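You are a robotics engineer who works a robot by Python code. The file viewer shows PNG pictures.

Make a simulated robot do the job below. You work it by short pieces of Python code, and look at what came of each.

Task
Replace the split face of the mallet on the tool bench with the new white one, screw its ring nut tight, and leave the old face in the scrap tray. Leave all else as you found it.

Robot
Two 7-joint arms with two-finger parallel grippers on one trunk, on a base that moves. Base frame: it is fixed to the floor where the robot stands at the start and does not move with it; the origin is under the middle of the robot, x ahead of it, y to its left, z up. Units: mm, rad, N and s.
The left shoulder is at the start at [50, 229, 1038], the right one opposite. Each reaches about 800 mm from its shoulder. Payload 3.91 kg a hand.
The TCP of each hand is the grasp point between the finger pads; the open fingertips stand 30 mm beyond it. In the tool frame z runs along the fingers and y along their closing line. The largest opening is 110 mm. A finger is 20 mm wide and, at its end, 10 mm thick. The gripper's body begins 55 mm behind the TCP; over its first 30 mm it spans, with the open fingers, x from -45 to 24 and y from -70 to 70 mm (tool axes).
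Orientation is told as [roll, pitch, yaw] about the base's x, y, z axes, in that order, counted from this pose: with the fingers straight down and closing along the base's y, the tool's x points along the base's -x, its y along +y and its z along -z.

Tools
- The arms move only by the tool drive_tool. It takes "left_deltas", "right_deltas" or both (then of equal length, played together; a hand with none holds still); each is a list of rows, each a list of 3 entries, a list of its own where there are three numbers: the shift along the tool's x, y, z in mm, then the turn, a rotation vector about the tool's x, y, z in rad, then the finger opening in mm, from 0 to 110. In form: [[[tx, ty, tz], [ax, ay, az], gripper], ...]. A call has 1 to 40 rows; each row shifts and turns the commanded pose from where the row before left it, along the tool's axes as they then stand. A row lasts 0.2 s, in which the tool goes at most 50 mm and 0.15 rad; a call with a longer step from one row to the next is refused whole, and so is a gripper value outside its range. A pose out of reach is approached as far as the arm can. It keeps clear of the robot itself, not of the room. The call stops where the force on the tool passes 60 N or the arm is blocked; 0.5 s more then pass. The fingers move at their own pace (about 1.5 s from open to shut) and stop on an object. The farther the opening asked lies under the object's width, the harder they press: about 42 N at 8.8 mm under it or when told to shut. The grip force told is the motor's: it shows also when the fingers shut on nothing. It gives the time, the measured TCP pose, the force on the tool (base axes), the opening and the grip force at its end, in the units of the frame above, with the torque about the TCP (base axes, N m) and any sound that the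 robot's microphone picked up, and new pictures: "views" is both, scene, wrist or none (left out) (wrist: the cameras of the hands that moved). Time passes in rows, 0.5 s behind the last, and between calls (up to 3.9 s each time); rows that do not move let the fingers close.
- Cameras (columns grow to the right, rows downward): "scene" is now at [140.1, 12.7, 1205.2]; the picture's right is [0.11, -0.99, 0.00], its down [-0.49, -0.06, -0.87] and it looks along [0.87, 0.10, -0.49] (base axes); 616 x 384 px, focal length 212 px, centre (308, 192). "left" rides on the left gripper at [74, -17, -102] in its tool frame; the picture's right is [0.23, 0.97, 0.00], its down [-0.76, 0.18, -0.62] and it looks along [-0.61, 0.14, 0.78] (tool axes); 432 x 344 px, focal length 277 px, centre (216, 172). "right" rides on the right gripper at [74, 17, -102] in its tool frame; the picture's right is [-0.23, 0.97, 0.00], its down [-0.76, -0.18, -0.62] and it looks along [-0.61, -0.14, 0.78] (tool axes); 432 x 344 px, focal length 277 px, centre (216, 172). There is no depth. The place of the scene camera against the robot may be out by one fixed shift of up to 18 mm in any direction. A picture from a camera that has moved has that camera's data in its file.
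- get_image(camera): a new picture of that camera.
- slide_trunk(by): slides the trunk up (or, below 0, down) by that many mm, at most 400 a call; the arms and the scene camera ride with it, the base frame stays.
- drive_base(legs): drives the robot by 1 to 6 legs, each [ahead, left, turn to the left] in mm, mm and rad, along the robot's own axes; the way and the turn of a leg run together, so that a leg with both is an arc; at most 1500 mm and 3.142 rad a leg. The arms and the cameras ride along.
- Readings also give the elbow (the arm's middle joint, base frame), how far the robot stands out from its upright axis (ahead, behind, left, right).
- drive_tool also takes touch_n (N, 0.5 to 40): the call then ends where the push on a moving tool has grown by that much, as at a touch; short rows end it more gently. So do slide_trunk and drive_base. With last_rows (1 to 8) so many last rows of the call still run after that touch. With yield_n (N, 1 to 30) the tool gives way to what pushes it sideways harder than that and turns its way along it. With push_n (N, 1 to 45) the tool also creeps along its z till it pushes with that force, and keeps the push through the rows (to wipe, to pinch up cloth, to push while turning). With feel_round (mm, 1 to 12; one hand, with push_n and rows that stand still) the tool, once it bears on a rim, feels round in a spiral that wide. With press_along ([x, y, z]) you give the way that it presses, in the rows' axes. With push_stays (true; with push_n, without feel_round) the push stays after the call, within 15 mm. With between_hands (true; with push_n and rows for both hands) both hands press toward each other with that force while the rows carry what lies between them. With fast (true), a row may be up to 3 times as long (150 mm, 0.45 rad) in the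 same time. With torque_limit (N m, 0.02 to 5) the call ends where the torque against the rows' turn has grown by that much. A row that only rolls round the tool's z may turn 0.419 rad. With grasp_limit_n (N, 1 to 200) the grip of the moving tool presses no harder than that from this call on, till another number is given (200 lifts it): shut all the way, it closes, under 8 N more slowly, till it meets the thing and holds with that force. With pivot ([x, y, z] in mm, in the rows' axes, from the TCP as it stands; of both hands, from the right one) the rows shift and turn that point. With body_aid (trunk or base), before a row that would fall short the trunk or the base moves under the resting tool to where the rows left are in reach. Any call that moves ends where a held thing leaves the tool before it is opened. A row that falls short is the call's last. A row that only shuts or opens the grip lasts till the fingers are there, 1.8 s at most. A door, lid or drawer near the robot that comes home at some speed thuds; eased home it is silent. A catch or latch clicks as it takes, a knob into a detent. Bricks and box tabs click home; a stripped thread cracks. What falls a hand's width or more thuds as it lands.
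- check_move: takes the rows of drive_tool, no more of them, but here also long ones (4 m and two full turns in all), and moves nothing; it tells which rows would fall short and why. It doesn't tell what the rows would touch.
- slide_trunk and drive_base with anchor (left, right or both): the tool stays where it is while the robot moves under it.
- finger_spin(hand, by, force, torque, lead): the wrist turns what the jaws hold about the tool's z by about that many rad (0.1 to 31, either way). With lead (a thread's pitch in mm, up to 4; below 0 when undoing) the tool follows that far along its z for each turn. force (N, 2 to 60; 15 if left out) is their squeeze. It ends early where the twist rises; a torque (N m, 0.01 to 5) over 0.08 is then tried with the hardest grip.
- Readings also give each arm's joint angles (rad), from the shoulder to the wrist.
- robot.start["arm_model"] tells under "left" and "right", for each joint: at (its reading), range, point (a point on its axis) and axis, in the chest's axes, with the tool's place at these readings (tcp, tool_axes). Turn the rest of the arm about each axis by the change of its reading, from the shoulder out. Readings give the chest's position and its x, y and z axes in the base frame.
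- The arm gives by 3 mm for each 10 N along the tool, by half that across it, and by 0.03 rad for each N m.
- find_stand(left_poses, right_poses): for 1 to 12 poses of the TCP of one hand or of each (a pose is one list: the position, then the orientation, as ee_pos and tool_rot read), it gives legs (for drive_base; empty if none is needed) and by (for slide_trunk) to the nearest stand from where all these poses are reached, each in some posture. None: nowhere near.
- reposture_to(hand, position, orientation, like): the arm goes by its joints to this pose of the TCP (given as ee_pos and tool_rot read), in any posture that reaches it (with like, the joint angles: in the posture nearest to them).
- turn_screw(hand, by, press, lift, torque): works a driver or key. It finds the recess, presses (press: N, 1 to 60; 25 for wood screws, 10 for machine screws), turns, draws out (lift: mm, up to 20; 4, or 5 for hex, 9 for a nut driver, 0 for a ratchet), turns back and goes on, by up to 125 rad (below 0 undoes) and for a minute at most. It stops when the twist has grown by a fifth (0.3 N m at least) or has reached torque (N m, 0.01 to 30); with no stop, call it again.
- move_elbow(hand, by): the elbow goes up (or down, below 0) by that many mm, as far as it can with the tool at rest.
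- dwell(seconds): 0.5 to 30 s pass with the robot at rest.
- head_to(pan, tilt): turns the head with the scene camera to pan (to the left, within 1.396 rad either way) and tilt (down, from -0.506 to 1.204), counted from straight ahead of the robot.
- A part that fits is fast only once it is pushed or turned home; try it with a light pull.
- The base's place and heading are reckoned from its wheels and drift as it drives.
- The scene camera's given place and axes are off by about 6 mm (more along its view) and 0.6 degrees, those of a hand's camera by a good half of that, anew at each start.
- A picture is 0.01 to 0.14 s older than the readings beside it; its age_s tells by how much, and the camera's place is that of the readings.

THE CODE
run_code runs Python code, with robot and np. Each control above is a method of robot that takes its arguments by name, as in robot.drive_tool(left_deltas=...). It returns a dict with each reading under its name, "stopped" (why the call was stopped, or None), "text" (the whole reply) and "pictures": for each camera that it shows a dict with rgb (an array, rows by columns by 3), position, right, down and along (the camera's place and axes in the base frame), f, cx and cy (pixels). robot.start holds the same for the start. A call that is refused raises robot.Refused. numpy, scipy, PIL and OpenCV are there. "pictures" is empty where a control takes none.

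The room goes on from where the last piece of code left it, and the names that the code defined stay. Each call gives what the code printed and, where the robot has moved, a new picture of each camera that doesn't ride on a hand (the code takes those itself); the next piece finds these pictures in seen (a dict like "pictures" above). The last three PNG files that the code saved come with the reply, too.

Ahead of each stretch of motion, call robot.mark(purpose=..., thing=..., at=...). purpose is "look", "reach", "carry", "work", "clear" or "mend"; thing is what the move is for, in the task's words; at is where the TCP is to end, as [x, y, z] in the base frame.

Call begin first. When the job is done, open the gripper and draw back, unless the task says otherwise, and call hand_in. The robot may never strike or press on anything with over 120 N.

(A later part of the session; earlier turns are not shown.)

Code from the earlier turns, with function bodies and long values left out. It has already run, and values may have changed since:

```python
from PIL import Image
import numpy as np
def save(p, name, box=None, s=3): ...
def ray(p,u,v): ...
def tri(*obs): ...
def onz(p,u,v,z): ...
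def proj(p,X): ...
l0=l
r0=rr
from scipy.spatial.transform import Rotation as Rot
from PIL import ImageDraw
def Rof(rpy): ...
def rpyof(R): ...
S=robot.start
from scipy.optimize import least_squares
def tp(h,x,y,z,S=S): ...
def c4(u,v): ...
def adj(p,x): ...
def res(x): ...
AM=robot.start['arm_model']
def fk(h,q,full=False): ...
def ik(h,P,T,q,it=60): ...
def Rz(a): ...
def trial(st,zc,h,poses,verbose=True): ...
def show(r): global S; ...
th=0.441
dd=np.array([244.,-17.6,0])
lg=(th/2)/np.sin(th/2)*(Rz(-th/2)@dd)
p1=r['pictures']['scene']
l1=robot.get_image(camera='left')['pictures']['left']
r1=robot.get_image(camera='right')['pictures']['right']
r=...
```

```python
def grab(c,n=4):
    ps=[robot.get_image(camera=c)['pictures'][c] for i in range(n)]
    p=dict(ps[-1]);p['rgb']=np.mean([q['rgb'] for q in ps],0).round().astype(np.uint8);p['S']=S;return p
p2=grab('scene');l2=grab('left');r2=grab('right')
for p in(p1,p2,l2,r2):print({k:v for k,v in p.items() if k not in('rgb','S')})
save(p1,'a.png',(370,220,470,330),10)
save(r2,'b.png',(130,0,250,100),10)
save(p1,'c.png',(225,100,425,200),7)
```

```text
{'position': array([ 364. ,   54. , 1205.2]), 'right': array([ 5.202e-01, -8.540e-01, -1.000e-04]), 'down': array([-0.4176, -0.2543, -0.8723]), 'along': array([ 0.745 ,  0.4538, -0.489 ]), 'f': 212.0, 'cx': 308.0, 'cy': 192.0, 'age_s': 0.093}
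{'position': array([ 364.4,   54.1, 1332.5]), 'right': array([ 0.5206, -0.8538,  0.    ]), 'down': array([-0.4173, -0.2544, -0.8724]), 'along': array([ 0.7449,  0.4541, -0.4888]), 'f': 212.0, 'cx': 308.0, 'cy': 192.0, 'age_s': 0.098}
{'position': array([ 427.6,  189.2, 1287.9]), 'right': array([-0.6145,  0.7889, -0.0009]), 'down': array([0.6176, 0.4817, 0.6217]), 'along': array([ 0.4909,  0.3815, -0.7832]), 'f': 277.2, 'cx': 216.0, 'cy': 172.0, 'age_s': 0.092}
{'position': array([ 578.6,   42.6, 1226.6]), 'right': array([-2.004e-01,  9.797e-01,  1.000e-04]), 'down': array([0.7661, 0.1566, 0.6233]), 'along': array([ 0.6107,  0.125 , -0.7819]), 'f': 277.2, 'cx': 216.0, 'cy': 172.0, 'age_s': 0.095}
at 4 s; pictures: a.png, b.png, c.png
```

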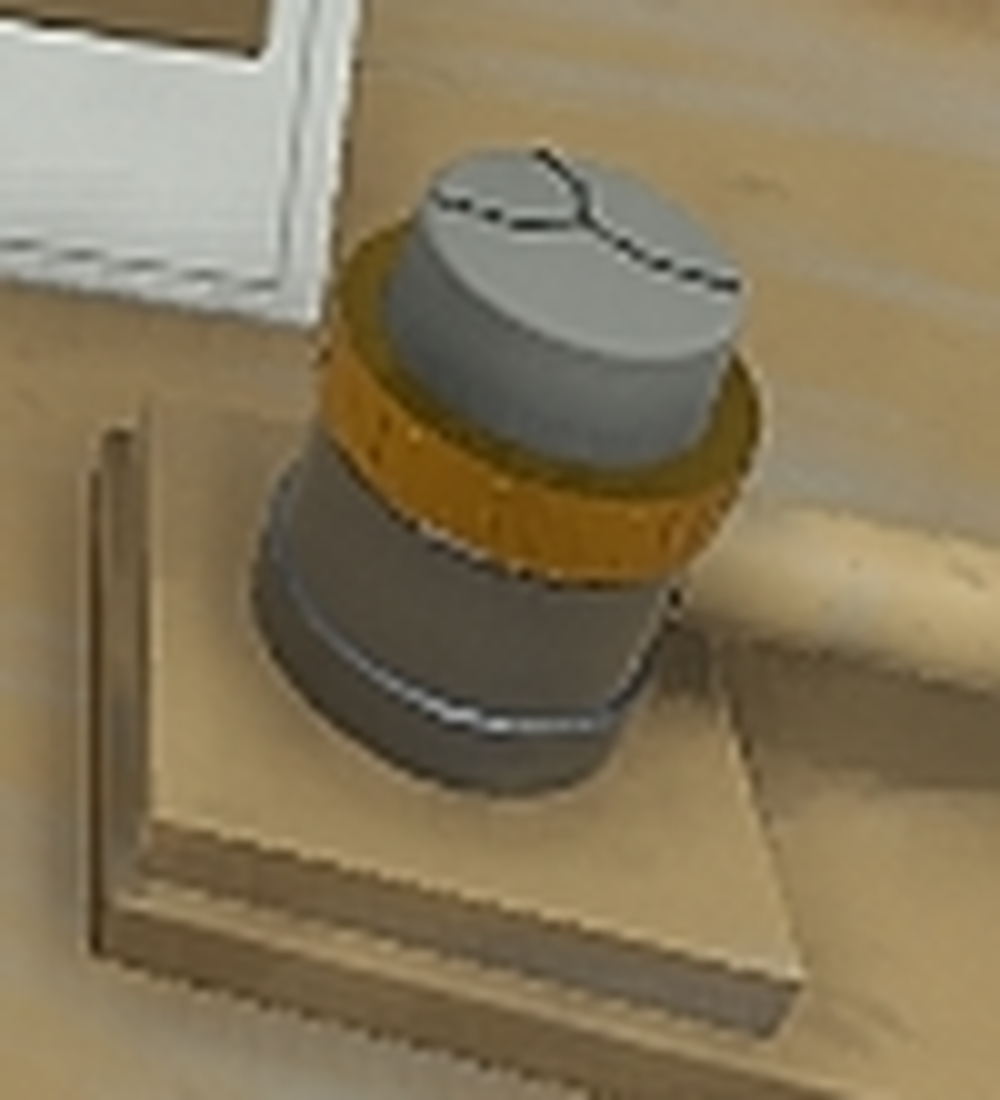

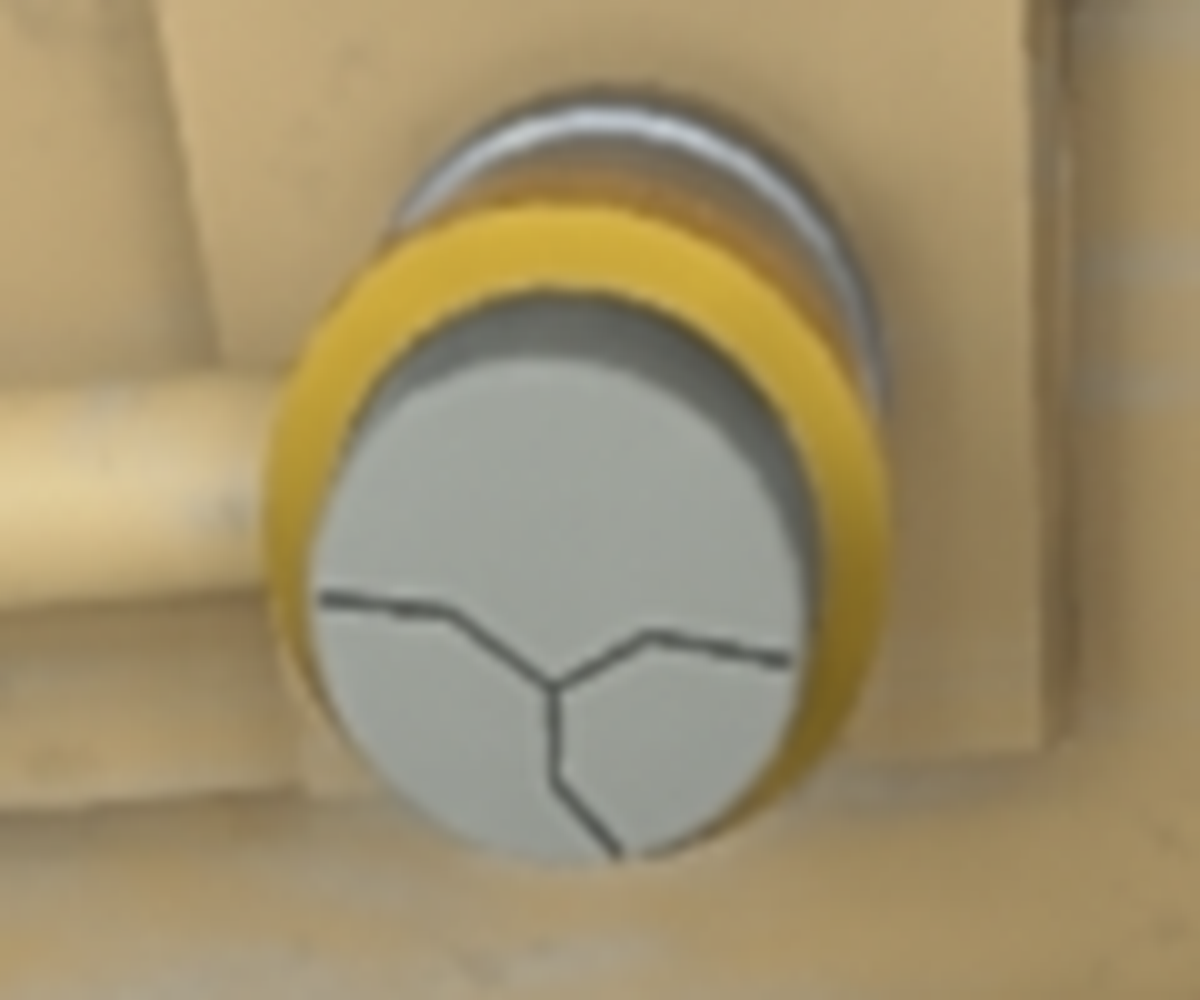

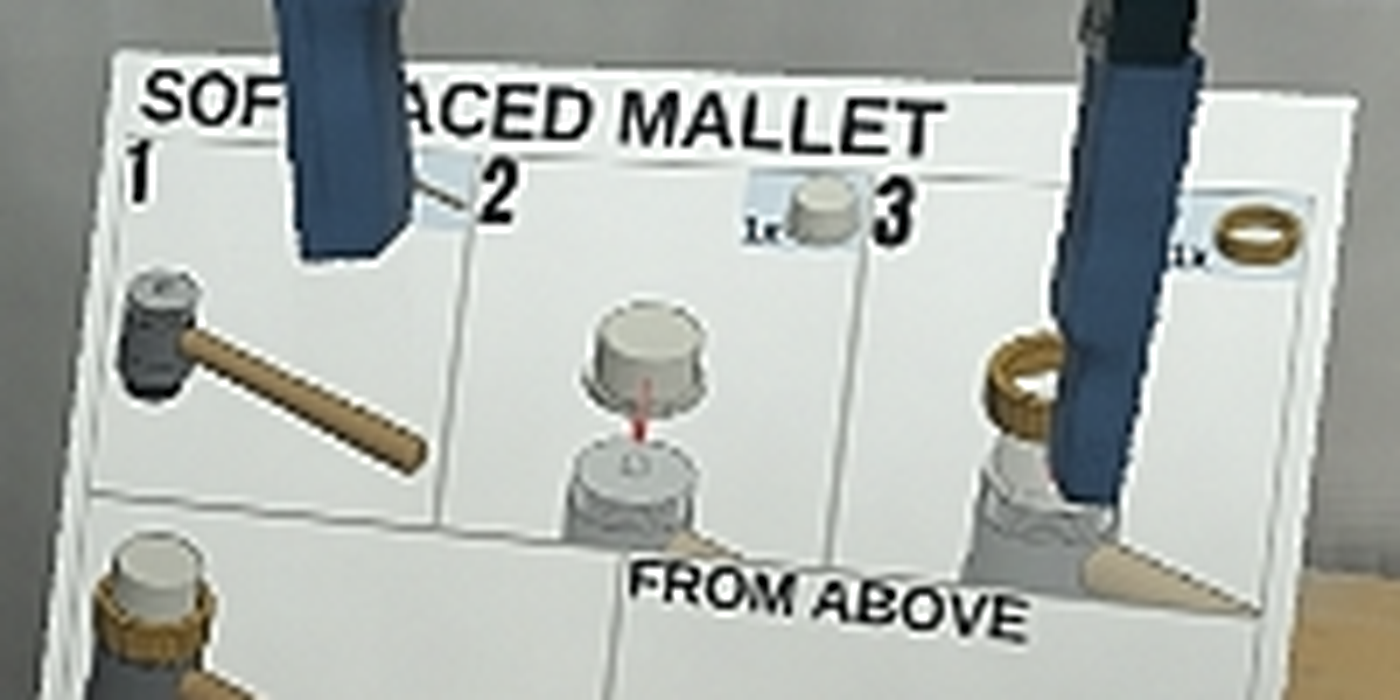

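```python
def over(p,box,s,polys,name=None,cols=None):
    im=Image.fromarray(p['rgb']).crop(box);im=im.resize((int(im.width*s),int(im.height*s)),Image.BICUBIC);d=ImageDraw.Draw(im)
    for i,P in enumerate(polys):
        q=(proj(p,np.array(P))-np.array(box[:2]))*s
        d.line([tuple(a) for a in q],fill=(cols[i] if cols else (255,0,0)),width=1)
    if name: im.save(name)
    return im
def tips(h,S):
    o=S[h+'_opening']/2
    return [[tp(h,x,sy*y,z,S) for x,y,z in((-10,o,0),(-10,o,30),(10,o,30),(10,o,0),(10,o,30),(10,o+10,30),(-10,o+10,30),(-10,o,30))] for sy in(-1,1)]
def hcat(ims,name):
    W=sum(i.width for i in ims);H=max(i.height for i in ims);o=Image.new('RGB',(W,H));x=0
    for i in ims:o.paste(i,(x,0));x+=i.width
    o.save(name)
hcat([over(l2,(50,70,140,170),9,tips('left',S)),over(l2,(295,120,385,220),9,tips('left',S))],'a.png')
hcat([over(r2,(50,120,140,220),9,tips('right',S)),over(r2,(305,70,395,170),9,tips('right',S))],'b.png')
T=tips('left',S)+tips('right',S)
hcat([over(p2,(x,215,x+40,270),10,T) for x in(165,262,345,432)],'c.png')
```

```text
at 4 s; pictures: a.png, b.png, c.png
```

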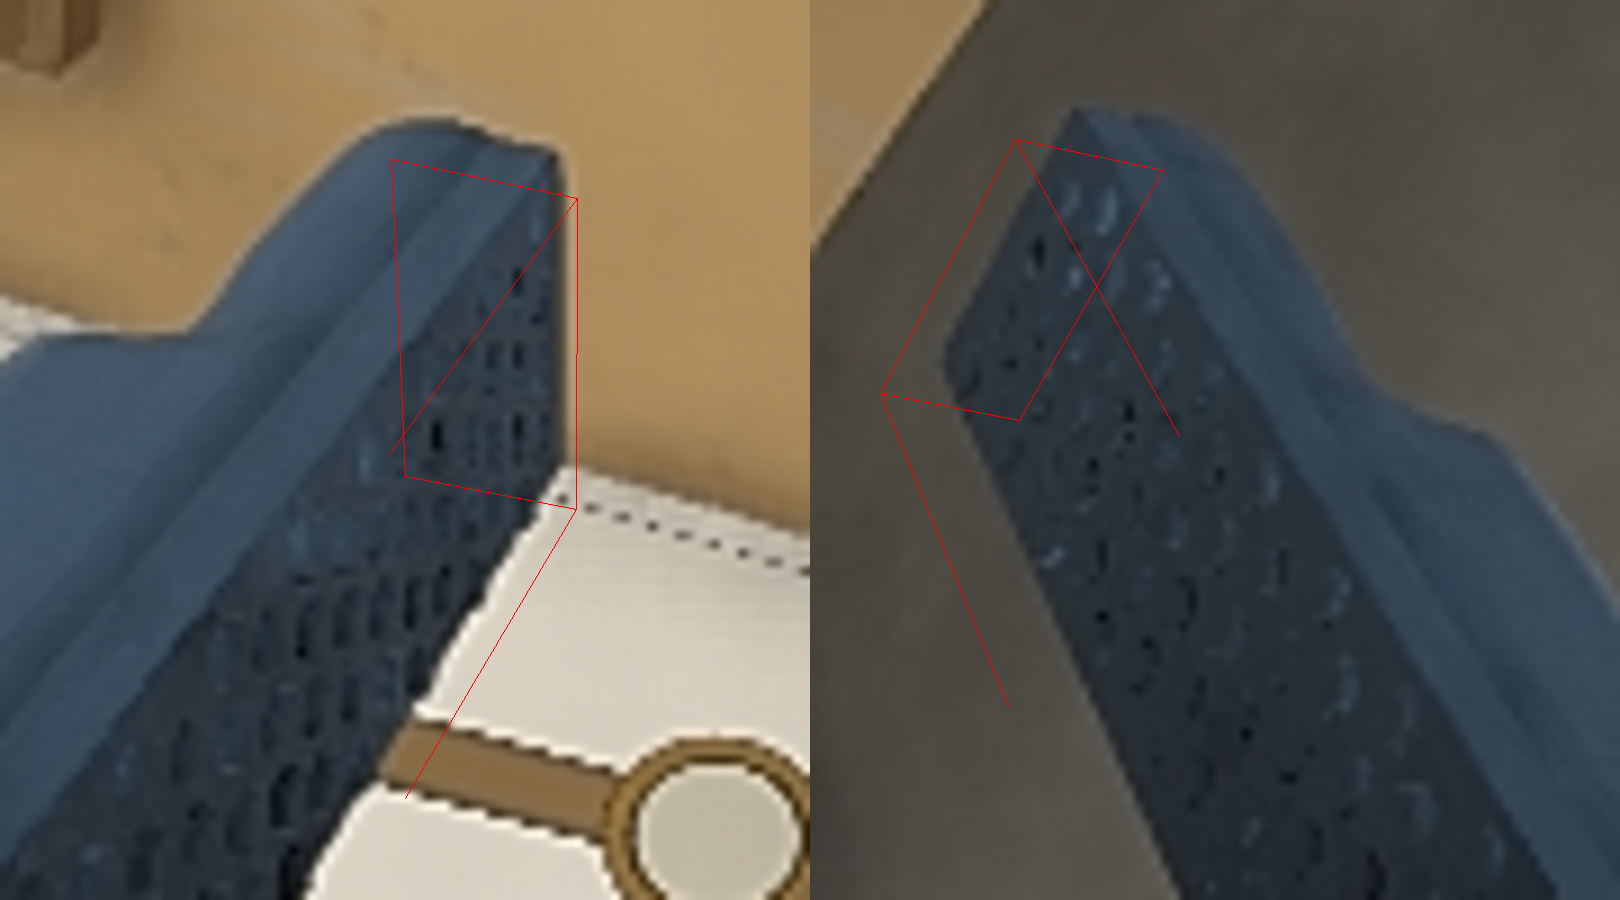

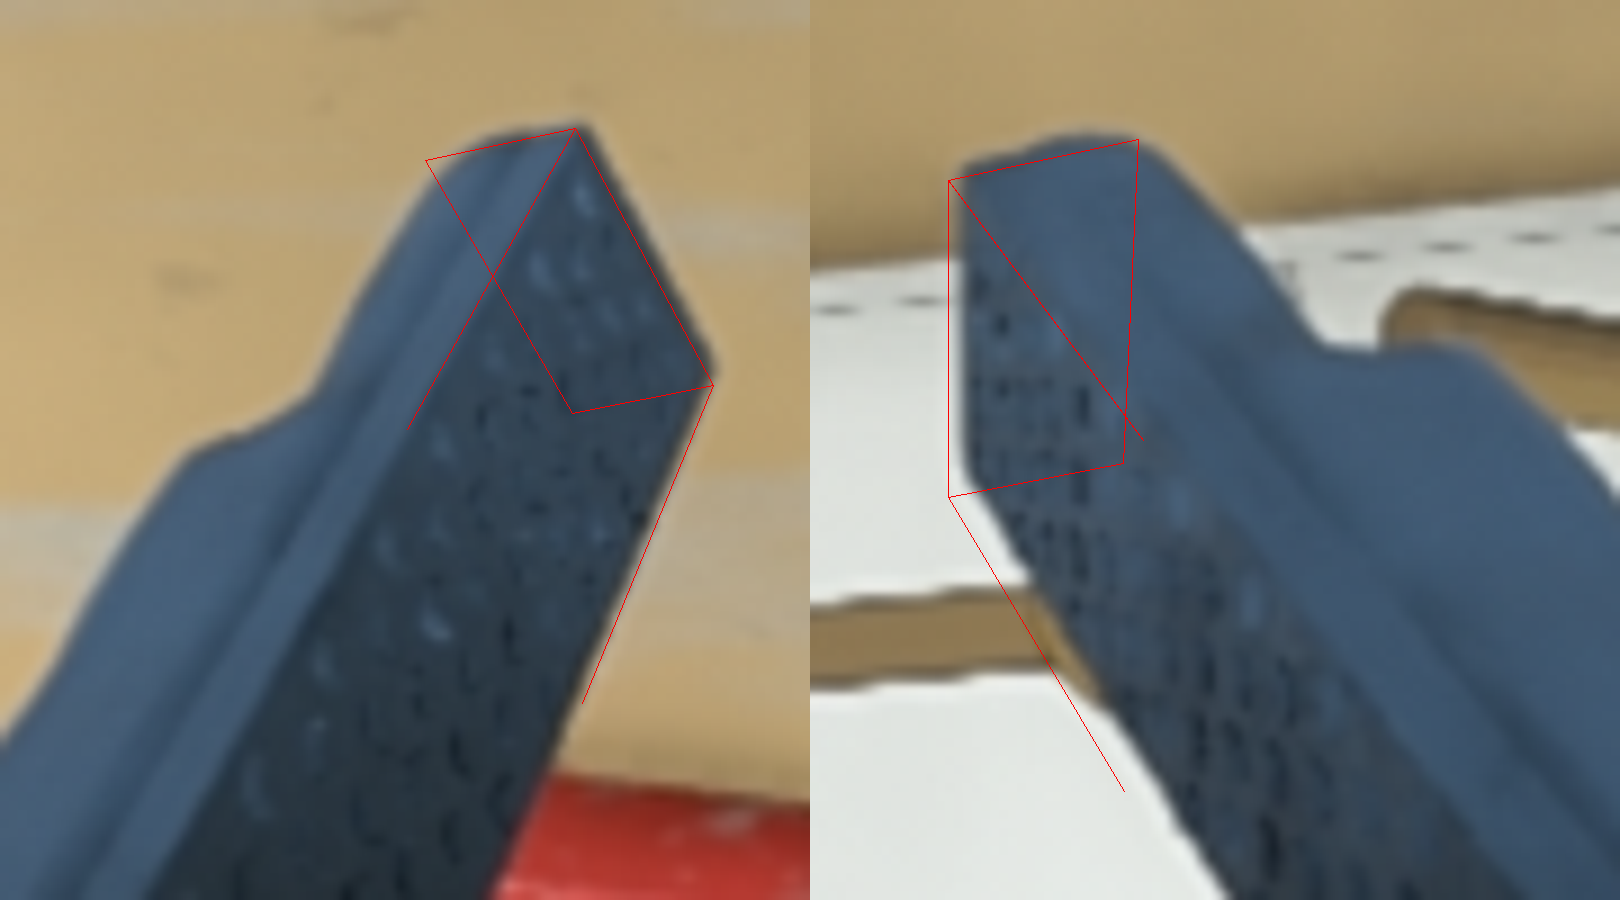

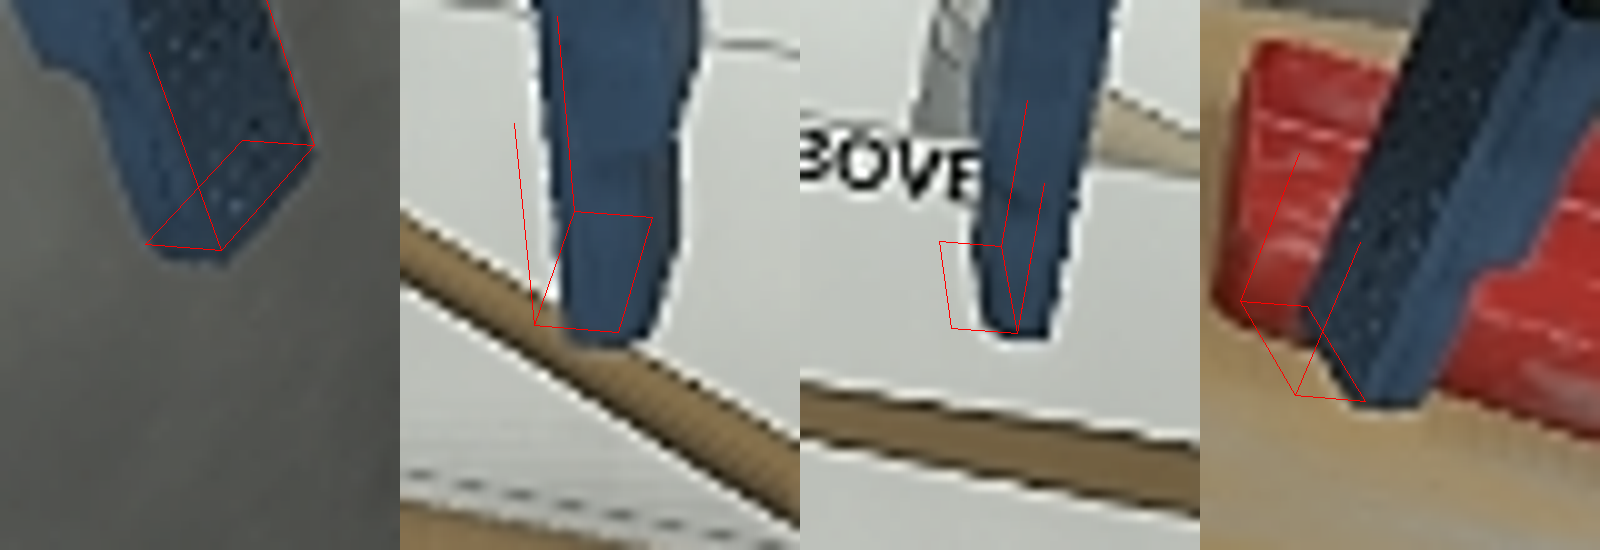

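```python
def tiles(items,name,w=16,s=12,nc=8):
    n=len(items);W=w*s;o=Image.new('RGB',(nc*(W+8),((n-1)//nc+1)*(W+8)))
    for i,(p,u,v) in enumerate(items):
        im=Image.fromarray(p['rgb']).transform((W,W),Image.EXTENT,(u-w/2,v-w/2,u+w/2,v+w/2),Image.BICUBIC);d=ImageDraw.Draw(im)
        c=W//2
        for a,b in(((c-14,c),(c-4,c)),((c+4,c),(c+14,c)),((c,c-14),(c,c-4)),((c,c+4),(c,c+14))):d.line([a,b],fill=(255,0,0))
        d.text((2,2),str(i),fill=(0,255,0));o.paste(im,((i%nc)*(W+8),(i//nc)*(W+8)))
    o.save(name)
PIC=dict(p1=p1,p2=p2,l2=l2,r2=r2)
obs=[('crack','p1',428.3,241.9),('crack','r2',185.4,68.8),('crack','p2',408.5,297),
('cardR','p1',402,252.7),('cardR','r2',205.5,111),('cardR','l2',27.3,96.8),('cardR','p2',391,290.3),
('cardL','p1',228,223.7),('cardL','l2',264.7,166.8),('cardL','p2',237,259.5),
('tab','p1',131.5,305.5),('tab','l2',358.7,56),('tab','p2',158.5,343.3),
('padFL','p1',385.3,301.8),('padFL','p2',373.3,345),('padFR','p1',450.5,318),('padFR','p2',425.3,359.5),
('padBL','p1',384.8,260.3),('padBL','r2',234.2,74.8),('padBL','l2',48,77),
('nf','p1',234.3,291.5),('nf','p2',245.5,333.3),('nf','l2',241.3,51.5),
('s1','l2',21.5,215),('s2','l2',130.5,230.5),('s3','l2',354.5,262.5),('s1','r2',20,269),('s2','r2',93.5,258.5),('s3','r2',303.5,227),('s4','r2',406,212),
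('s4','p1',416,88.3),('s3','p1',439,88.5),('s2','p1',497,88.7),('s1','p1',522,88.7)]
tiles([(PIC[k],u,v) for n,k,u,v in obs],'a.png',w=24,s=8)
```

```text
at 4 s; pictures: a.png
```

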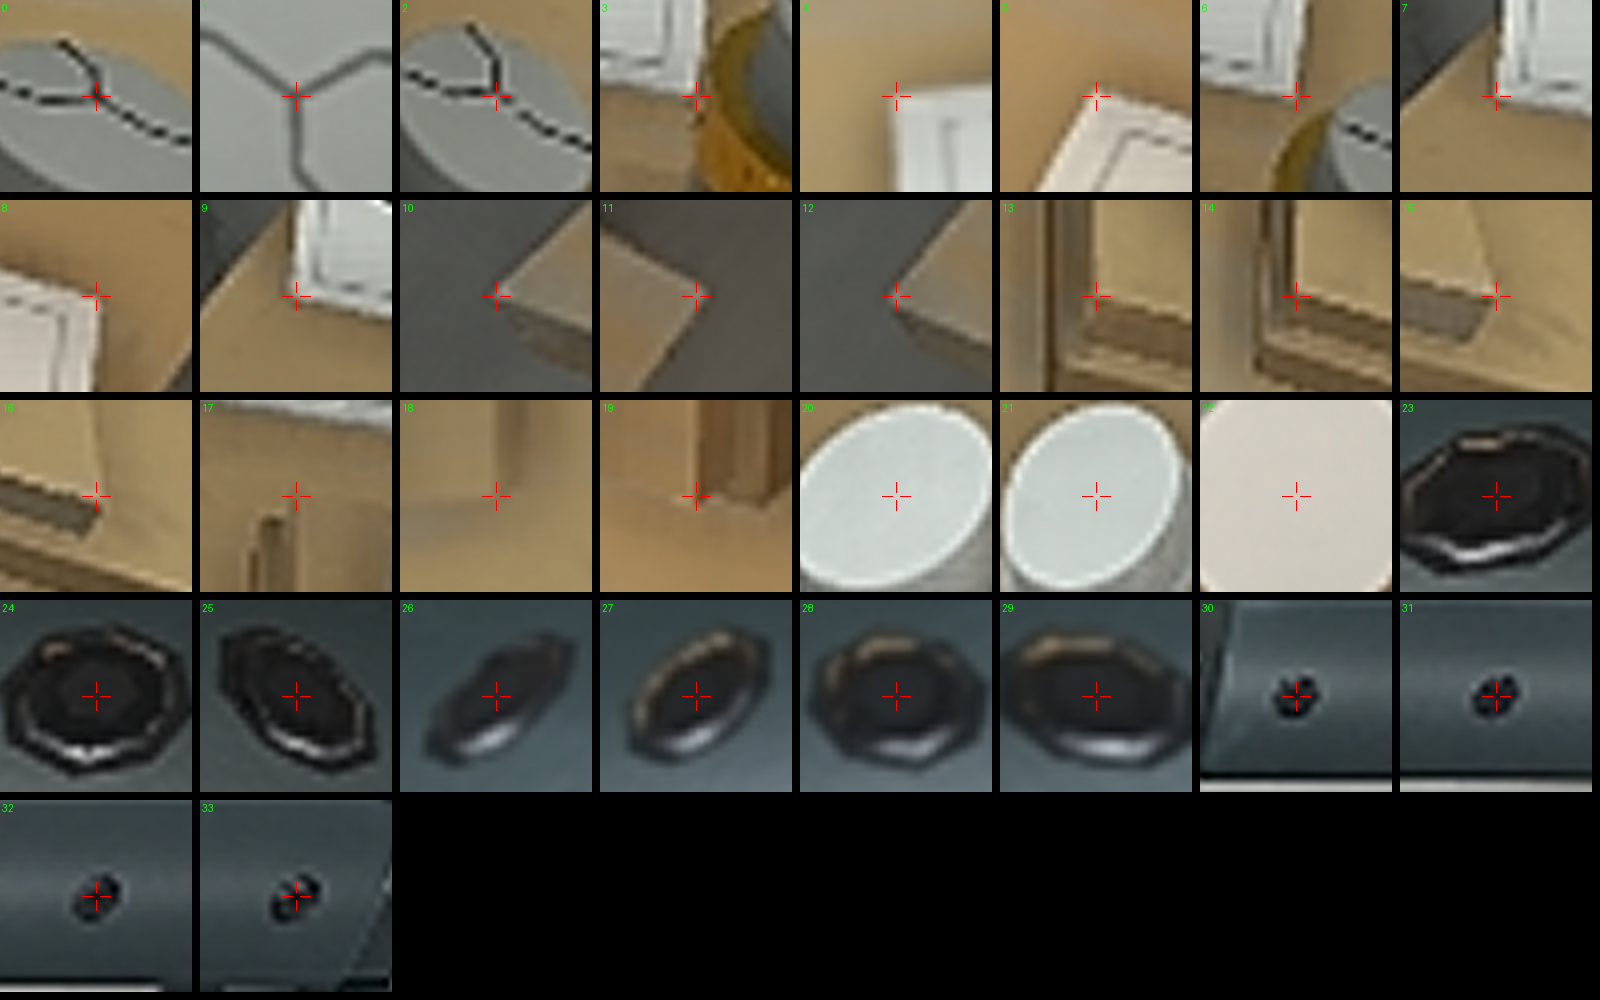

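```python
p1['S']={'left_ee_pos':[487.9,236.9,1186.0],'left_tool_rot':[0,-.001,.432],'right_ee_pos':[652.9,56.7,1125.9],'right_tool_rot':[.001,-.001,.432],'left_opening':110.2,'right_opening':110}
corr={0:(2,0),2:(-1,-4),3:(1,0),4:(-5,3),5:(1,-5),6:(1,5),7:(0,0),8:(8,1),9:(-4,0),10:(-2,0),11:(15,-4),12:(-8,-1),13:(-3,2),14:(-2,-9),16:(5,8),19:(0,4),21:(-3,0),23:(0,3),24:(0,3),25:(0,3),26:(2,3),27:(2,0),28:(0,3),29:(0,2),32:(0,2),33:(0,2)}
obs=[(n,k,u+corr.get(i,(0,0))[0]/8,v+corr.get(i,(0,0))[1]/8) for i,(n,k,u,v) in enumerate(obs)]
# finger pad corners: pic, hand, x sign, y sign, u, v
fobs=[('l2','left',1,-1,50+560/9,70+148/9),('l2','left',-1,-1,50+563/9,70+465/9),('l2','left',1,1,295+268/9,120+105/9),('l2','left',-1,1,295+130/9,120+360/9),
('r2','right',1,-1,50+585/9,120+120/9),('r2','right',-1,-1,50+718/9,120+370/9),('r2','right',1,1,305+153/9,70+167/9),('r2','right',-1,1,305+153/9,70+478/9),
('p2','left',1,1,187.5,241.7),('p2','left',-1,1,196.8,230.5),('p2','left',1,-1,278.5,249.6),('p2','right',1,1,370,249.1),('p2','right',1,-1,447.2,255.8),('p2','right',-1,-1,441.5,246.5)]
def zz(box,s,pts): return [(box[0]+u/s,box[1]+v/s) for u,v in pts]
# circles: (axis name, circle name, pic, points)
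cobs=[('M','otop','r2',zz((130,0),10,[(545,357),(420,391),(340,480),(310,590),(335,730),(430,835),(570,868),(700,835),(780,745),(805,630),(770,490),(680,395)])),
('M','rtop','r2',zz((130,0),10,[(560,200),(420,236),(300,360),(262,510),(275,630),(889,520),(870,660),(800,785),(840,355),(720,245)])),
('M','rin','r2',zz((130,0),10,[(560,285),(450,312),(370,390),(700,328),(790,430),(822,560)])),
('M','otop','p1',zz((370,220),10,[(424,205),(450,163),(520,147),(620,168),(700,220),(748,295),(720,345),(650,361),(560,340),(470,280)])),
('M','rtop','p1',zz((370,220),10,[(380,235),(338,290),(360,368),(440,438),(540,485),(640,500),(725,480),(763,420),(745,365)])),
('M','rbot','p1',zz((370,220),10,[(322,415),(370,482),(440,535),(520,570),(600,586),(670,575)])),
('M','rin','p1',zz((370,220),10,[(382,300),(410,368),(490,432),(600,467),(680,455)]))]
CAM={'p':0,'l':1,'r':2};HAND={'l':'left','r':'right','p':'right'}
init={'M':[661,34],'otop':[982,21],'rtop':[964,28],'rin':[964,22],'rbot':[948,28]}
def BA(verbose=True):
    global CC,V
    names=sorted({o[0] for o in obs if not(o[0][0]=='s' and len(o[0])==2)})
    var={'cam':np.zeros(18),'scr':np.array([24.,30,55,-68]),'fin':np.array([10.,30,0])}
    for n in names: var[n]=tri(*[(PIC[k],u,v) for m,k,u,v in obs if m==n])[0]
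    for a,c,k,pts in cobs: var[a]=np.array(init[a],float);var[c]=np.array(init[c],float)
    for k in PIC: var['j'+k]=np.zeros(6)
    keys=list(var);idx=np.cumsum([0]+[len(var[k]) for k in keys])
    un=lambda x:{k:x[idx[i]:idx[i+1]] for i,k in enumerate(keys)}
    def res(x,rep=False):
        V=un(x);C=V['cam'].reshape(3,6);Q={k:adj(PIC[k],C[CAM[k[0]]]+V['j'+k]) for k in PIC};r=[]
        for n,k,u,v in obs:
            if n in names:X=V[n];w=.5
            else:
                s=V['scr'];y={'s1':-s[2],'s2':-s[1],'s3':s[1],'s4':s[2]}[n];X=tp(HAND[k[0]],s[0],y,s[3],PIC[k]['S']);w=.5 if k[0]=='p' else 1.5
            e=proj(Q[k],X)-(u,v);r+=list(e/w)
            if rep and np.abs(e).max()>1:print(n,k,e.round(1))
        for k,h,sx,sy,u,v in fobs:
            f=V['fin'];X=tp(h,sx*f[0],sy*(PIC[k]['S'][h+'_opening']/2+f[2]),f[1],PIC[k]['S']);e=proj(Q[k],X)-(u,v);r+=list(e/.7)
            if rep and np.abs(e).max()>1:print(k,h,sx,sy,e.round(1))
        for a,c,k,pts in cobs:
            z,rad=V[c];q=Q[k];pts=np.array(pts)
            D=q['along']+np.outer((pts[:,0]-q['cx'])/q['f'],q['right'])+np.outer((pts[:,1]-q['cy'])/q['f'],q['down'])
            X=q['position']+D*((z-q['position'][2])/D[:,2])[:,None]
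            d=X[:,:2]-V[a];n_=d/np.linalg.norm(d,axis=1)[:,None]
            Y=np.c_[V[a]+n_*rad,np.full(len(d),z)];T=np.c_[-n_[:,1],n_[:,0],np.zeros(len(d))]
            y0=proj(q,Y);t=proj(q,Y+T*.1)-y0;t/=np.linalg.norm(t,axis=1)[:,None]
            e=(pts-y0)[:,0]*t[:,1]-(pts-y0)[:,1]*t[:,0];r+=list(e/.7)
            if rep and np.abs(e).max()>1:print(c,k,e.round(1))
        r+=list(C[0,:3]/12)+list(C[0,3:]/.008)+list(C[1:,:3].ravel()/3)+list(C[1:,3:].ravel()/.005)+list((V['fin']-[10,30,0])/.4)
        for k in PIC: r+=list(V['j'+k][:3]/.25)+list(V['j'+k][3:]/.001)
        return np.array(r)
    so=least_squares(res,np.concatenate([var[k] for k in keys]),loss='soft_l1',f_scale=2,x_scale='jac');res(so.x,verbose)
    V=un(so.x);sd=un(np.sqrt(np.diag(np.linalg.pinv(so.jac.T@so.jac))));CC=V['cam'].reshape(3,6)
    np.set_printoptions(suppress=True,linewidth=160)
    print(CC.round(4),so.cost)
    for k in keys[1:]:
        if k[0]!='j':print(k,V[k].round(1),sd[k].round(1))
BA()
```

```text
[[-1.5184 -1.6121  5.7039 -0.004  -0.0069  0.0013]
 [-1.2435  1.4941  4.8783 -0.0003 -0.0024  0.0043]
 [ 0.077   1.2588 -1.2098  0.0008 -0.0037  0.    ]] 13.359268973885518
scr [ 23.4  25.   45.7 -63.7] [0.6 0.2 0.3 0.8]
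fin [ 9.8 30.   0.6] [0.1 0.4 0.3]
cardL [627.1 460.  867.7] [3.  4.1 5.1]
cardR [759.   61.9 862.1] [2.4 0.7 3.3]
crack [662.4  31.8 984.2] [1.1 0.5 1.8]
nf [495.1 283.4 885.5] [1.1 1.5 3.1]
padBL [689.8  86.5 890.4] [1.6 0.6 2.6]
padFL [607.5  64.3 885.6] [4.4 0.8 6.8]
padFR [624.6 -22.  895.3] [4.4 1.5 6.1]
tab [396.3 433.1 857.7] [1.1 3.1 4.1]
M [657.6  31.4] [0.9 0.4]
otop [983.1  21.5] [1.5 0.2]
rtop [962.4  29. ] [1.5 0.2]
rin [962.5  22.6] [1.7 0.3]
rbot [946.   29.2] [2.9 1.9]
at 4 s; pictures: none, as the robot has not moved
```

```python
from scipy.interpolate import PchipInterpolator
def path(h,wps,Rend=None,g=None,n=None,v=35,w=.11,ease=True,rfrac=1.0,start=None):
    P0=np.array(S[h+'_ee_pos'],float) if start is None else np.array(start[0],float);Ra=Rof(S[h+'_tool_rot']) if start is None else start[1]
    if Rend is None:Rend=Ra
    W=np.array([P0]+[np.array(x,float) for x in wps]);s=np.r_[0,np.cumsum(np.linalg.norm(np.diff(W,axis=0),axis=1)+1e-6)]
    f=PchipInterpolator(s,W);ss=np.linspace(0,s[-1],400);Z=f(ss);L=np.r_[0,np.cumsum(np.linalg.norm(np.diff(Z,axis=0),axis=1)+1e-9)]
    rv=Rot.from_matrix(Ra.T@Rend).as_rotvec()
    if n is None:n=int(np.ceil(max(L[-1]/v,np.linalg.norm(rv)/w/rfrac,1)))+(2 if ease else 0)
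    wt=np.ones(n)
    if ease and n>=4: wt[[0,-1]]=.35;wt[[1,-2]]=.75
    t=np.cumsum(wt)/wt.sum();rows=[];Pp,Rp=P0,Ra
    for a in t:
        P=f(np.interp(a*L[-1],L,ss));R=Ra@Rot.from_rotvec(rv*min(1,a/rfrac)).as_matrix()
        rows.append([(Rp.T@(P-Pp)).tolist(),Rot.from_matrix(Rp.T@R).as_rotvec().tolist(),float(g)]);Pp,Rp=P,R
    return rows
def brief(r,hs=('left','right')):
    global S
    S=r;keys=[k for k in r if k not in('text','pictures')]
    extra=[l for l in r['text'].split('\n') if l.split(':')[0] not in robot.start]
    print('t',r['clock'],'stopped:',r['stopped'],extra,'chest',r['chest position'])
    for h in hs:print(' ',h,r[h+'_ee_pos'],r[h+'_tool_rot'],'F',r[h+'_ft_force'],'T',r[h+'_ft_torque'],'open',r[h+'_opening'],r[h+'_grip_force'],'q',r[h+'_joint angles'])
Lr=path('left',[[640,50,1075],[657.6,31.4,1035]],Rof([0,0,-.55]),76,n=13)
Rr=path('right',[[640,-230,1090]],Rof([0,-.5,.7]),70,n=9);Rr+=[[[0,0,0],[0,0,0],70]]*4
print(robot.check_move(left_deltas=Lr,right_deltas=Rr)['text'])
```

```text
right hand would fall short: row 8 (row 8: joint 4 at its end (1 is at the shoulder); short by 30.0 mm and 0.07 rad; the last pose is in reach with the trunk moved by -50.0 mm; with body_aid the robot looks for a place from which the rows are in reach)
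at 4 s; pictures: scene
```

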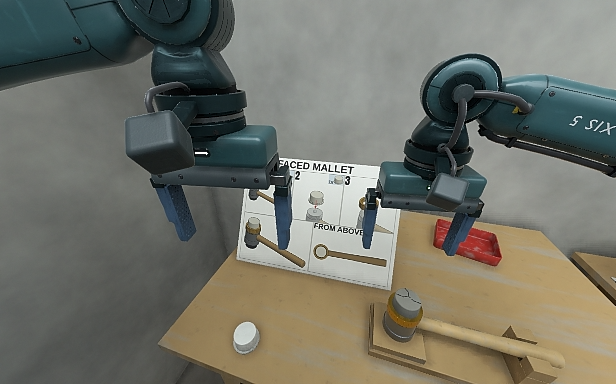

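```python
Rr=path('right',[[740,-205,1085]],Rof([0,-.25,.6]),70,n=9);Rr+=[[[0,0,0],[0,0,0],70]]*4
c=robot.check_move(left_deltas=Lr,right_deltas=Rr)['text'];print(c)
if 'short' not in c or 'no row' in c.lower():
    robot.mark(purpose='reach',thing='ring nut',at=[657.6,31.4,979])
    brief(robot.drive_tool(left_deltas=Lr,right_deltas=Rr))
    l3=grab('left');p3=grab('scene');r3=grab('right')
    Image.fromarray(np.hstack([l3['rgb'],r3['rgb']])).resize((1728,688),Image.LANCZOS).save('c.png')
```

```text
every row is in reach
t 7.6 stopped: None ["left joints allow a turn about the tool's z of: [3.491, -2.618]", "right joints allow a turn about the tool's z of: [5.585, -0.175]"] chest [242.5, -16.9, 1167.3]
  left [655.2, 29.8, 1037.7] [0.002, 0.001, -0.552] F [-1.1, -0.1, -0.1] T [0.0, 0.02, 0.0] open 75.9 0.1 q [1.82, -0.145, -1.66, 1.346, 1.838, -1.508, 0.487]
  right [739.1, -205.8, 1085.4] [0.004, -0.247, 0.596] F [-0.2, -0.1, -0.8] T [0.03, 0.0, -0.01] open 70.1 0.0 q [1.738, 1.531, -1.379, 2.115, -1.478, 1.648, -2.709]
at 8 s; pictures: scene, c.png
```

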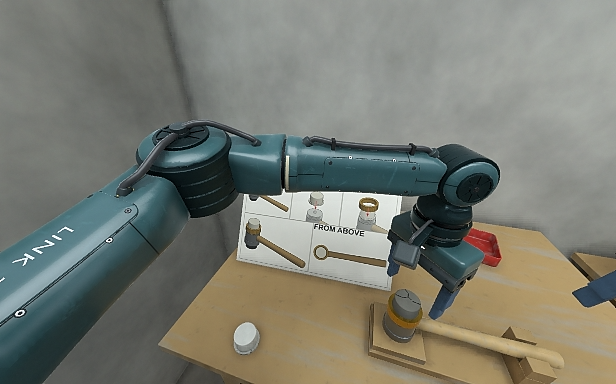

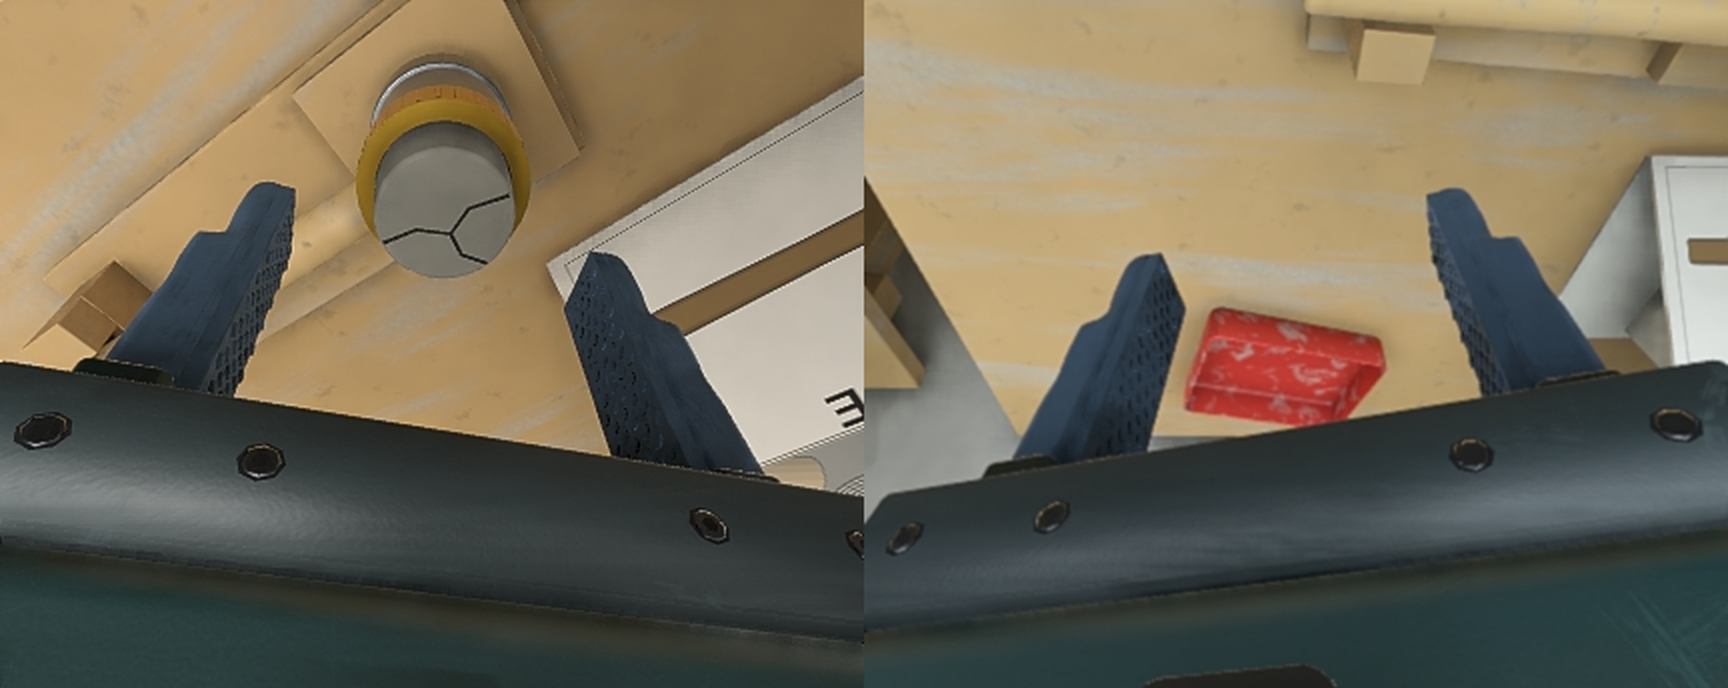

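```python
def circ(c,z,r,n=90):
    a=np.linspace(0,2*np.pi,n);return np.c_[c[0]+r*np.cos(a),c[1]+r*np.sin(a),np.full(n,z)]
PIC.update(l3=l3,p3=p3,r3=r3)
def Q(k): return adj(PIC[k],CC[CAM[k[0]]]+V.get('j'+k,np.zeros(6)))
over(Q('l3'),(160,15,285,150),9,[circ(V['M'],*V[c]) for c in('otop','rtop','rin','rbot')],'a.png')
it=[(k,*proj(Q(k),X)) for k,X in [('l3',V['crack']),('l3',V['cardR']),('l3',V['padBL']),('l3',V['padFR']),('r3',V['cardR'])]+[('l3',tp('left',sx*9.8,sy*(S['left_opening']/2+.6),30,S)) for sx,sy in((1,-1),(-1,-1),(1,1),(-1,1))]+[('p3',tp('left',sx*9.8,sy*(S['left_opening']/2+.6),30,S)) for sx,sy in((1,-1),(1,1),(-1,1))]+[('p3',V['crack'])]]
tiles([(PIC[k],u,v) for k,u,v in it],'b.png',w=24,s=8)
```

```text
at 8 s; pictures: a.png, b.png
```

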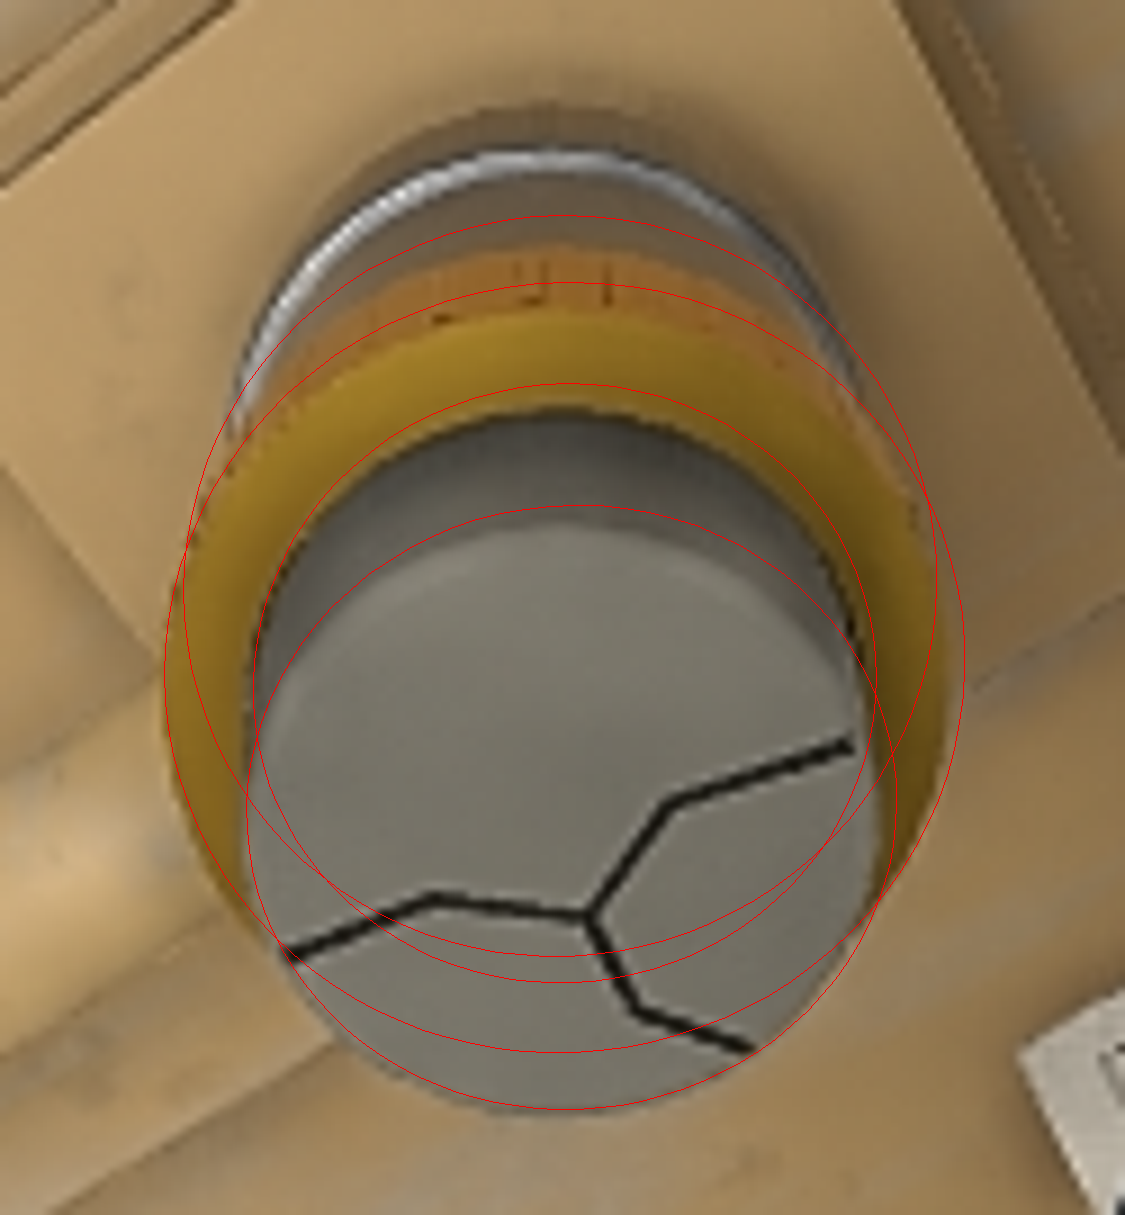

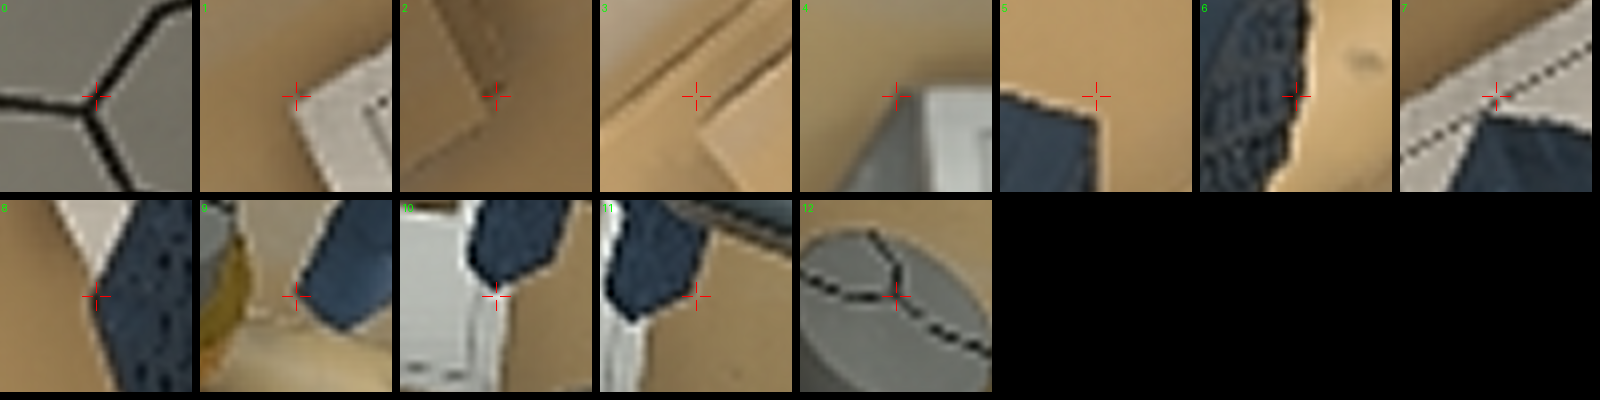

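```python
def camB(p):
    B=np.stack([p['right'],p['down'],p['along']],1);u,s,vt=np.linalg.svd(B);return u@vt
for h,ps in(('left',[(l0,robot.start),(l1,p1['S']),(l2,l2['S']),(l3,l3['S'])]),('right',[(r0,robot.start),(r1,p1['S']),(r2,r2['S']),(r3,r3['S'])])):
    for p,s in ps:
        R=Rof(s[h+'_tool_rot']);print(h,(R.T@(p['position']-s[h+'_ee_pos'])).round(2),(R.T@camB(p)).T.round(4).ravel())
print(robot.get_image(camera='left')['text'])
```

```text
left [  74.72  -17.73 -103.13] [ 0.2229  0.9748  0.0002 -0.7613  0.1742 -0.6246 -0.6089  0.1391  0.7809]
left [  74.87  -17.63 -102.07] [ 0.2264  0.974  -0.0006 -0.7627  0.1769 -0.6221 -0.6058  0.1413  0.783 ]
left [  74.7   -17.54 -103.38] [ 0.2258  0.9742  0.0024 -0.7641  0.1786 -0.6198 -0.6043  0.1381  0.7847]
left [  73.4   -18.28 -101.46] [ 0.2304  0.9731 -0.0003 -0.76    0.1797 -0.6245 -0.6077  0.1441  0.781 ]
right [  72.1    19.1  -100.34] [-0.229   0.9734 -0.0006 -0.7597 -0.1791 -0.6251 -0.6086 -0.1427  0.7805]
right [  73.54   19.74 -101.05] [-0.2263  0.974  -0.0015 -0.7624 -0.1781 -0.6222 -0.6063 -0.1397  0.7829]
right [  73.51   17.41 -101.56] [-0.2282  0.9736  0.0011 -0.7619 -0.1779 -0.6228 -0.6061 -0.143   0.7824]
right [  72.86   18.39 -101.42] [-0.227   0.9739  0.0012 -0.7611 -0.1766 -0.6241 -0.6076 -0.1426  0.7813]
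taken
at 8 s; pictures: none, as the robot has not moved
```

```python
def mount(h):
    s=1 if h=='left' else -1;a=.2295;c,sn=np.cos(a),np.sin(a);ct,st=.7821,.6232
    B=np.array([[s*sn,c,0],[-c*ct,s*sn*ct,-st],[-c*st,s*sn*st,ct]]).T
    return np.array([74,-s*17.3,-102]),B
def toolpose(h,p=None):
    if p is None:p=robot.get_image(camera=h)['pictures'][h]
    t,B=mount(h);R=camB(p)@B.T;R=Rot.from_matrix(R).as_matrix();return p['position']-R@t,R
def fixS(s,l,r):
    s=dict(s)
    for h,p in(('left',l),('right',r)):
        P,R=toolpose(h,p);s[h+'_ee_pos']=P;s[h+'_tool_rot']=rpyof(R)
    return s
for p,l,r in((p1,l1,r1),(p2,l2,r2),(p3,l3,r3)):
    s=fixS(p['S'],l,r);p['S']=l['S']=r['S']=s
    print([np.round(s[k],4) for k in('left_ee_pos','left_tool_rot','right_ee_pos','right_tool_rot')],p['position'])
def addobs(it,names,d):
    for i,(dx,dy) in d.items(): k,u,v=it[i];obs.append((names[i],k,u+dx/8,v+dy/8))
addobs(it,['crack','cardR','padBL','padFR','cardR']+['']*7+['crack'],{0:(-9,14),1:(-4,5),2:(-10,23),3:(3,36),4:(25,-9),12:(0,0)})
for i,sx,sy,dx,dy in((5,1,-1,3,24),(7,1,1,-12,17),(8,-1,1,-5,8),(9,1,-1,2,2),(10,1,1,2,-7)):
    k,u,v=it[i];fobs.append((k,'left',sx,sy,u+dx/8,v+dy/8))
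fobs=[f for f in fobs if not(f[0]=='p3' and f[3]==-1)]
cobs+=[('M','otop','l3',zz((160,15),9,[(560,522),(430,555),(320,645),(241,840),(275,950),(400,1080),(540,1117),(700,1085),(820,990),(882,830),(830,660),(700,555)])),
('M','rtop','l3',zz((160,15),9,[(560,310),(400,345),(270,435),(185,570),(160,700),(185,840),(235,925),(948,700),(925,830),(915,530),(820,405),(700,335)])),
('M','rin','l3',zz((160,15),9,[(560,408),(430,435),(320,518),(255,630),(690,440),(800,528),(857,630)])),
('M','rbot','l3',zz((160,15),9,[(560,243),(430,268),(310,345),(690,275),(800,350)]))]
BA()
```

```text
[array([ 487.1479,  236.13  , 1185.9648]), array([0.0003, 0.0005, 0.4309]), array([ 652.1162,   59.3182, 1124.8585]), array([ 0.0028, -0.0001,  0.4332])] [ 364.    54.  1205.2]
[array([ 487.4517,  235.7204, 1185.7583]), array([-0.0013,  0.0016,  0.4322]), array([ 653.0754,   57.8323, 1124.6163]), array([ 0.0001, -0.0002,  0.4313])] [ 364.4   54.1 1332.5]
[array([ 655.4513,   28.8442, 1037.2933]), array([ 0.0027, -0.0006, -0.549 ]), array([ 739.6429, -204.2473, 1085.2339]), array([ 0.0024, -0.2479,  0.5965])] [ 364.3   54.1 1335.2]
s3 l2 [1.5 0.4]
otop r2 [ 0.2  0.3  0.5  0.3 -0.8 -1.  -0.1 -0.4 -0.3 -0.  -0.3 -0.3]
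[[-2.1256 -3.6689  6.6484 -0.0128 -0.006  -0.0041]
 [-1.3573  1.5647  2.5825  0.0024 -0.0036  0.0032]
 [ 0.2545  1.5718 -1.4693  0.0023 -0.0071  0.0003]] 36.67394120072345
scr [ 24.5  24.8  45.2 -65. ] [0.5 0.2 0.3 0.7]
fin [ 9.8 30.   0.8] [0.1 0.4 0.2]
cardL [630.4 465.  857.6] [3.1 4.1 5.1]
cardR [756.3  60.7 864.9] [1.  0.5 1.5]
crack [661.9  31.  984.7] [0.8 0.3 1.6]
nf [494.5 282.2 883.2] [1.  1.4 3.1]
padBL [689.1  85.  892.1] [1.1 0.5 2.2]
padFL [606.3  62.8 886.6] [4.3 0.6 6.7]
padFR [626.  -24.  893.8] [0.7 0.6 1.9]
tab [394.9 434.4 852.2] [1. 3. 4.]
M [657.1  30.6] [0.6 0.2]
otop [983.4  21.4] [1.1 0.1]
rtop [963.5  28.9] [1.2 0.2]
rin [963.4  22.5] [1.3 0.2]
rbot [945.4  28.4] [1.5 0.4]
at 8 s; pictures: none, as the robot has not moved
```

```python
def upd(r,hs=('left',),n=2):
    global S,LP,RP
    brief(r,hs);LP=grab('left',n);RP=grab('right',n);S=fixS(r,LP,RP);LP['S']=RP['S']=S
    for h in hs:print('  pose',h,S[h+'_ee_pos'].round(2),S[h+'_tool_rot'].round(4))
upd(robot.drive_tool(left_deltas=path('left',[[657.1,30.6,978.5]],Rof([0,0,-.55]),70,v=22)))
PIC['l4']=l4=LP;PIC['p4']=p4=grab('scene')
over(Q('l4'),(110,60,330,260),5,[circ(V['M'],*V[c]) for c in('otop','rtop','rin','rbot')]+tips('left',S),'a.png')
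save(p4,'b.png',(350,230,470,370),7)
```

```text
t 9.0 stopped: None ["left joints allow a turn about the tool's z of: [3.491, -2.618]"] chest [242.6, -17.0, 1167.3]
  left [659.0, 32.6, 978.9] [-0.003, -0.006, -0.552] F [-0.1, 0.2, -0.1] T [-0.02, -0.02, 0.02] open 70.2 0.0 q [1.714, -0.145, -1.73, 1.358, 1.749, -1.422, 0.494]
  pose left [658.83  32.17 979.83] [-0.0024 -0.0063 -0.5507]
at 9 s; pictures: scene, a.png, b.png
```

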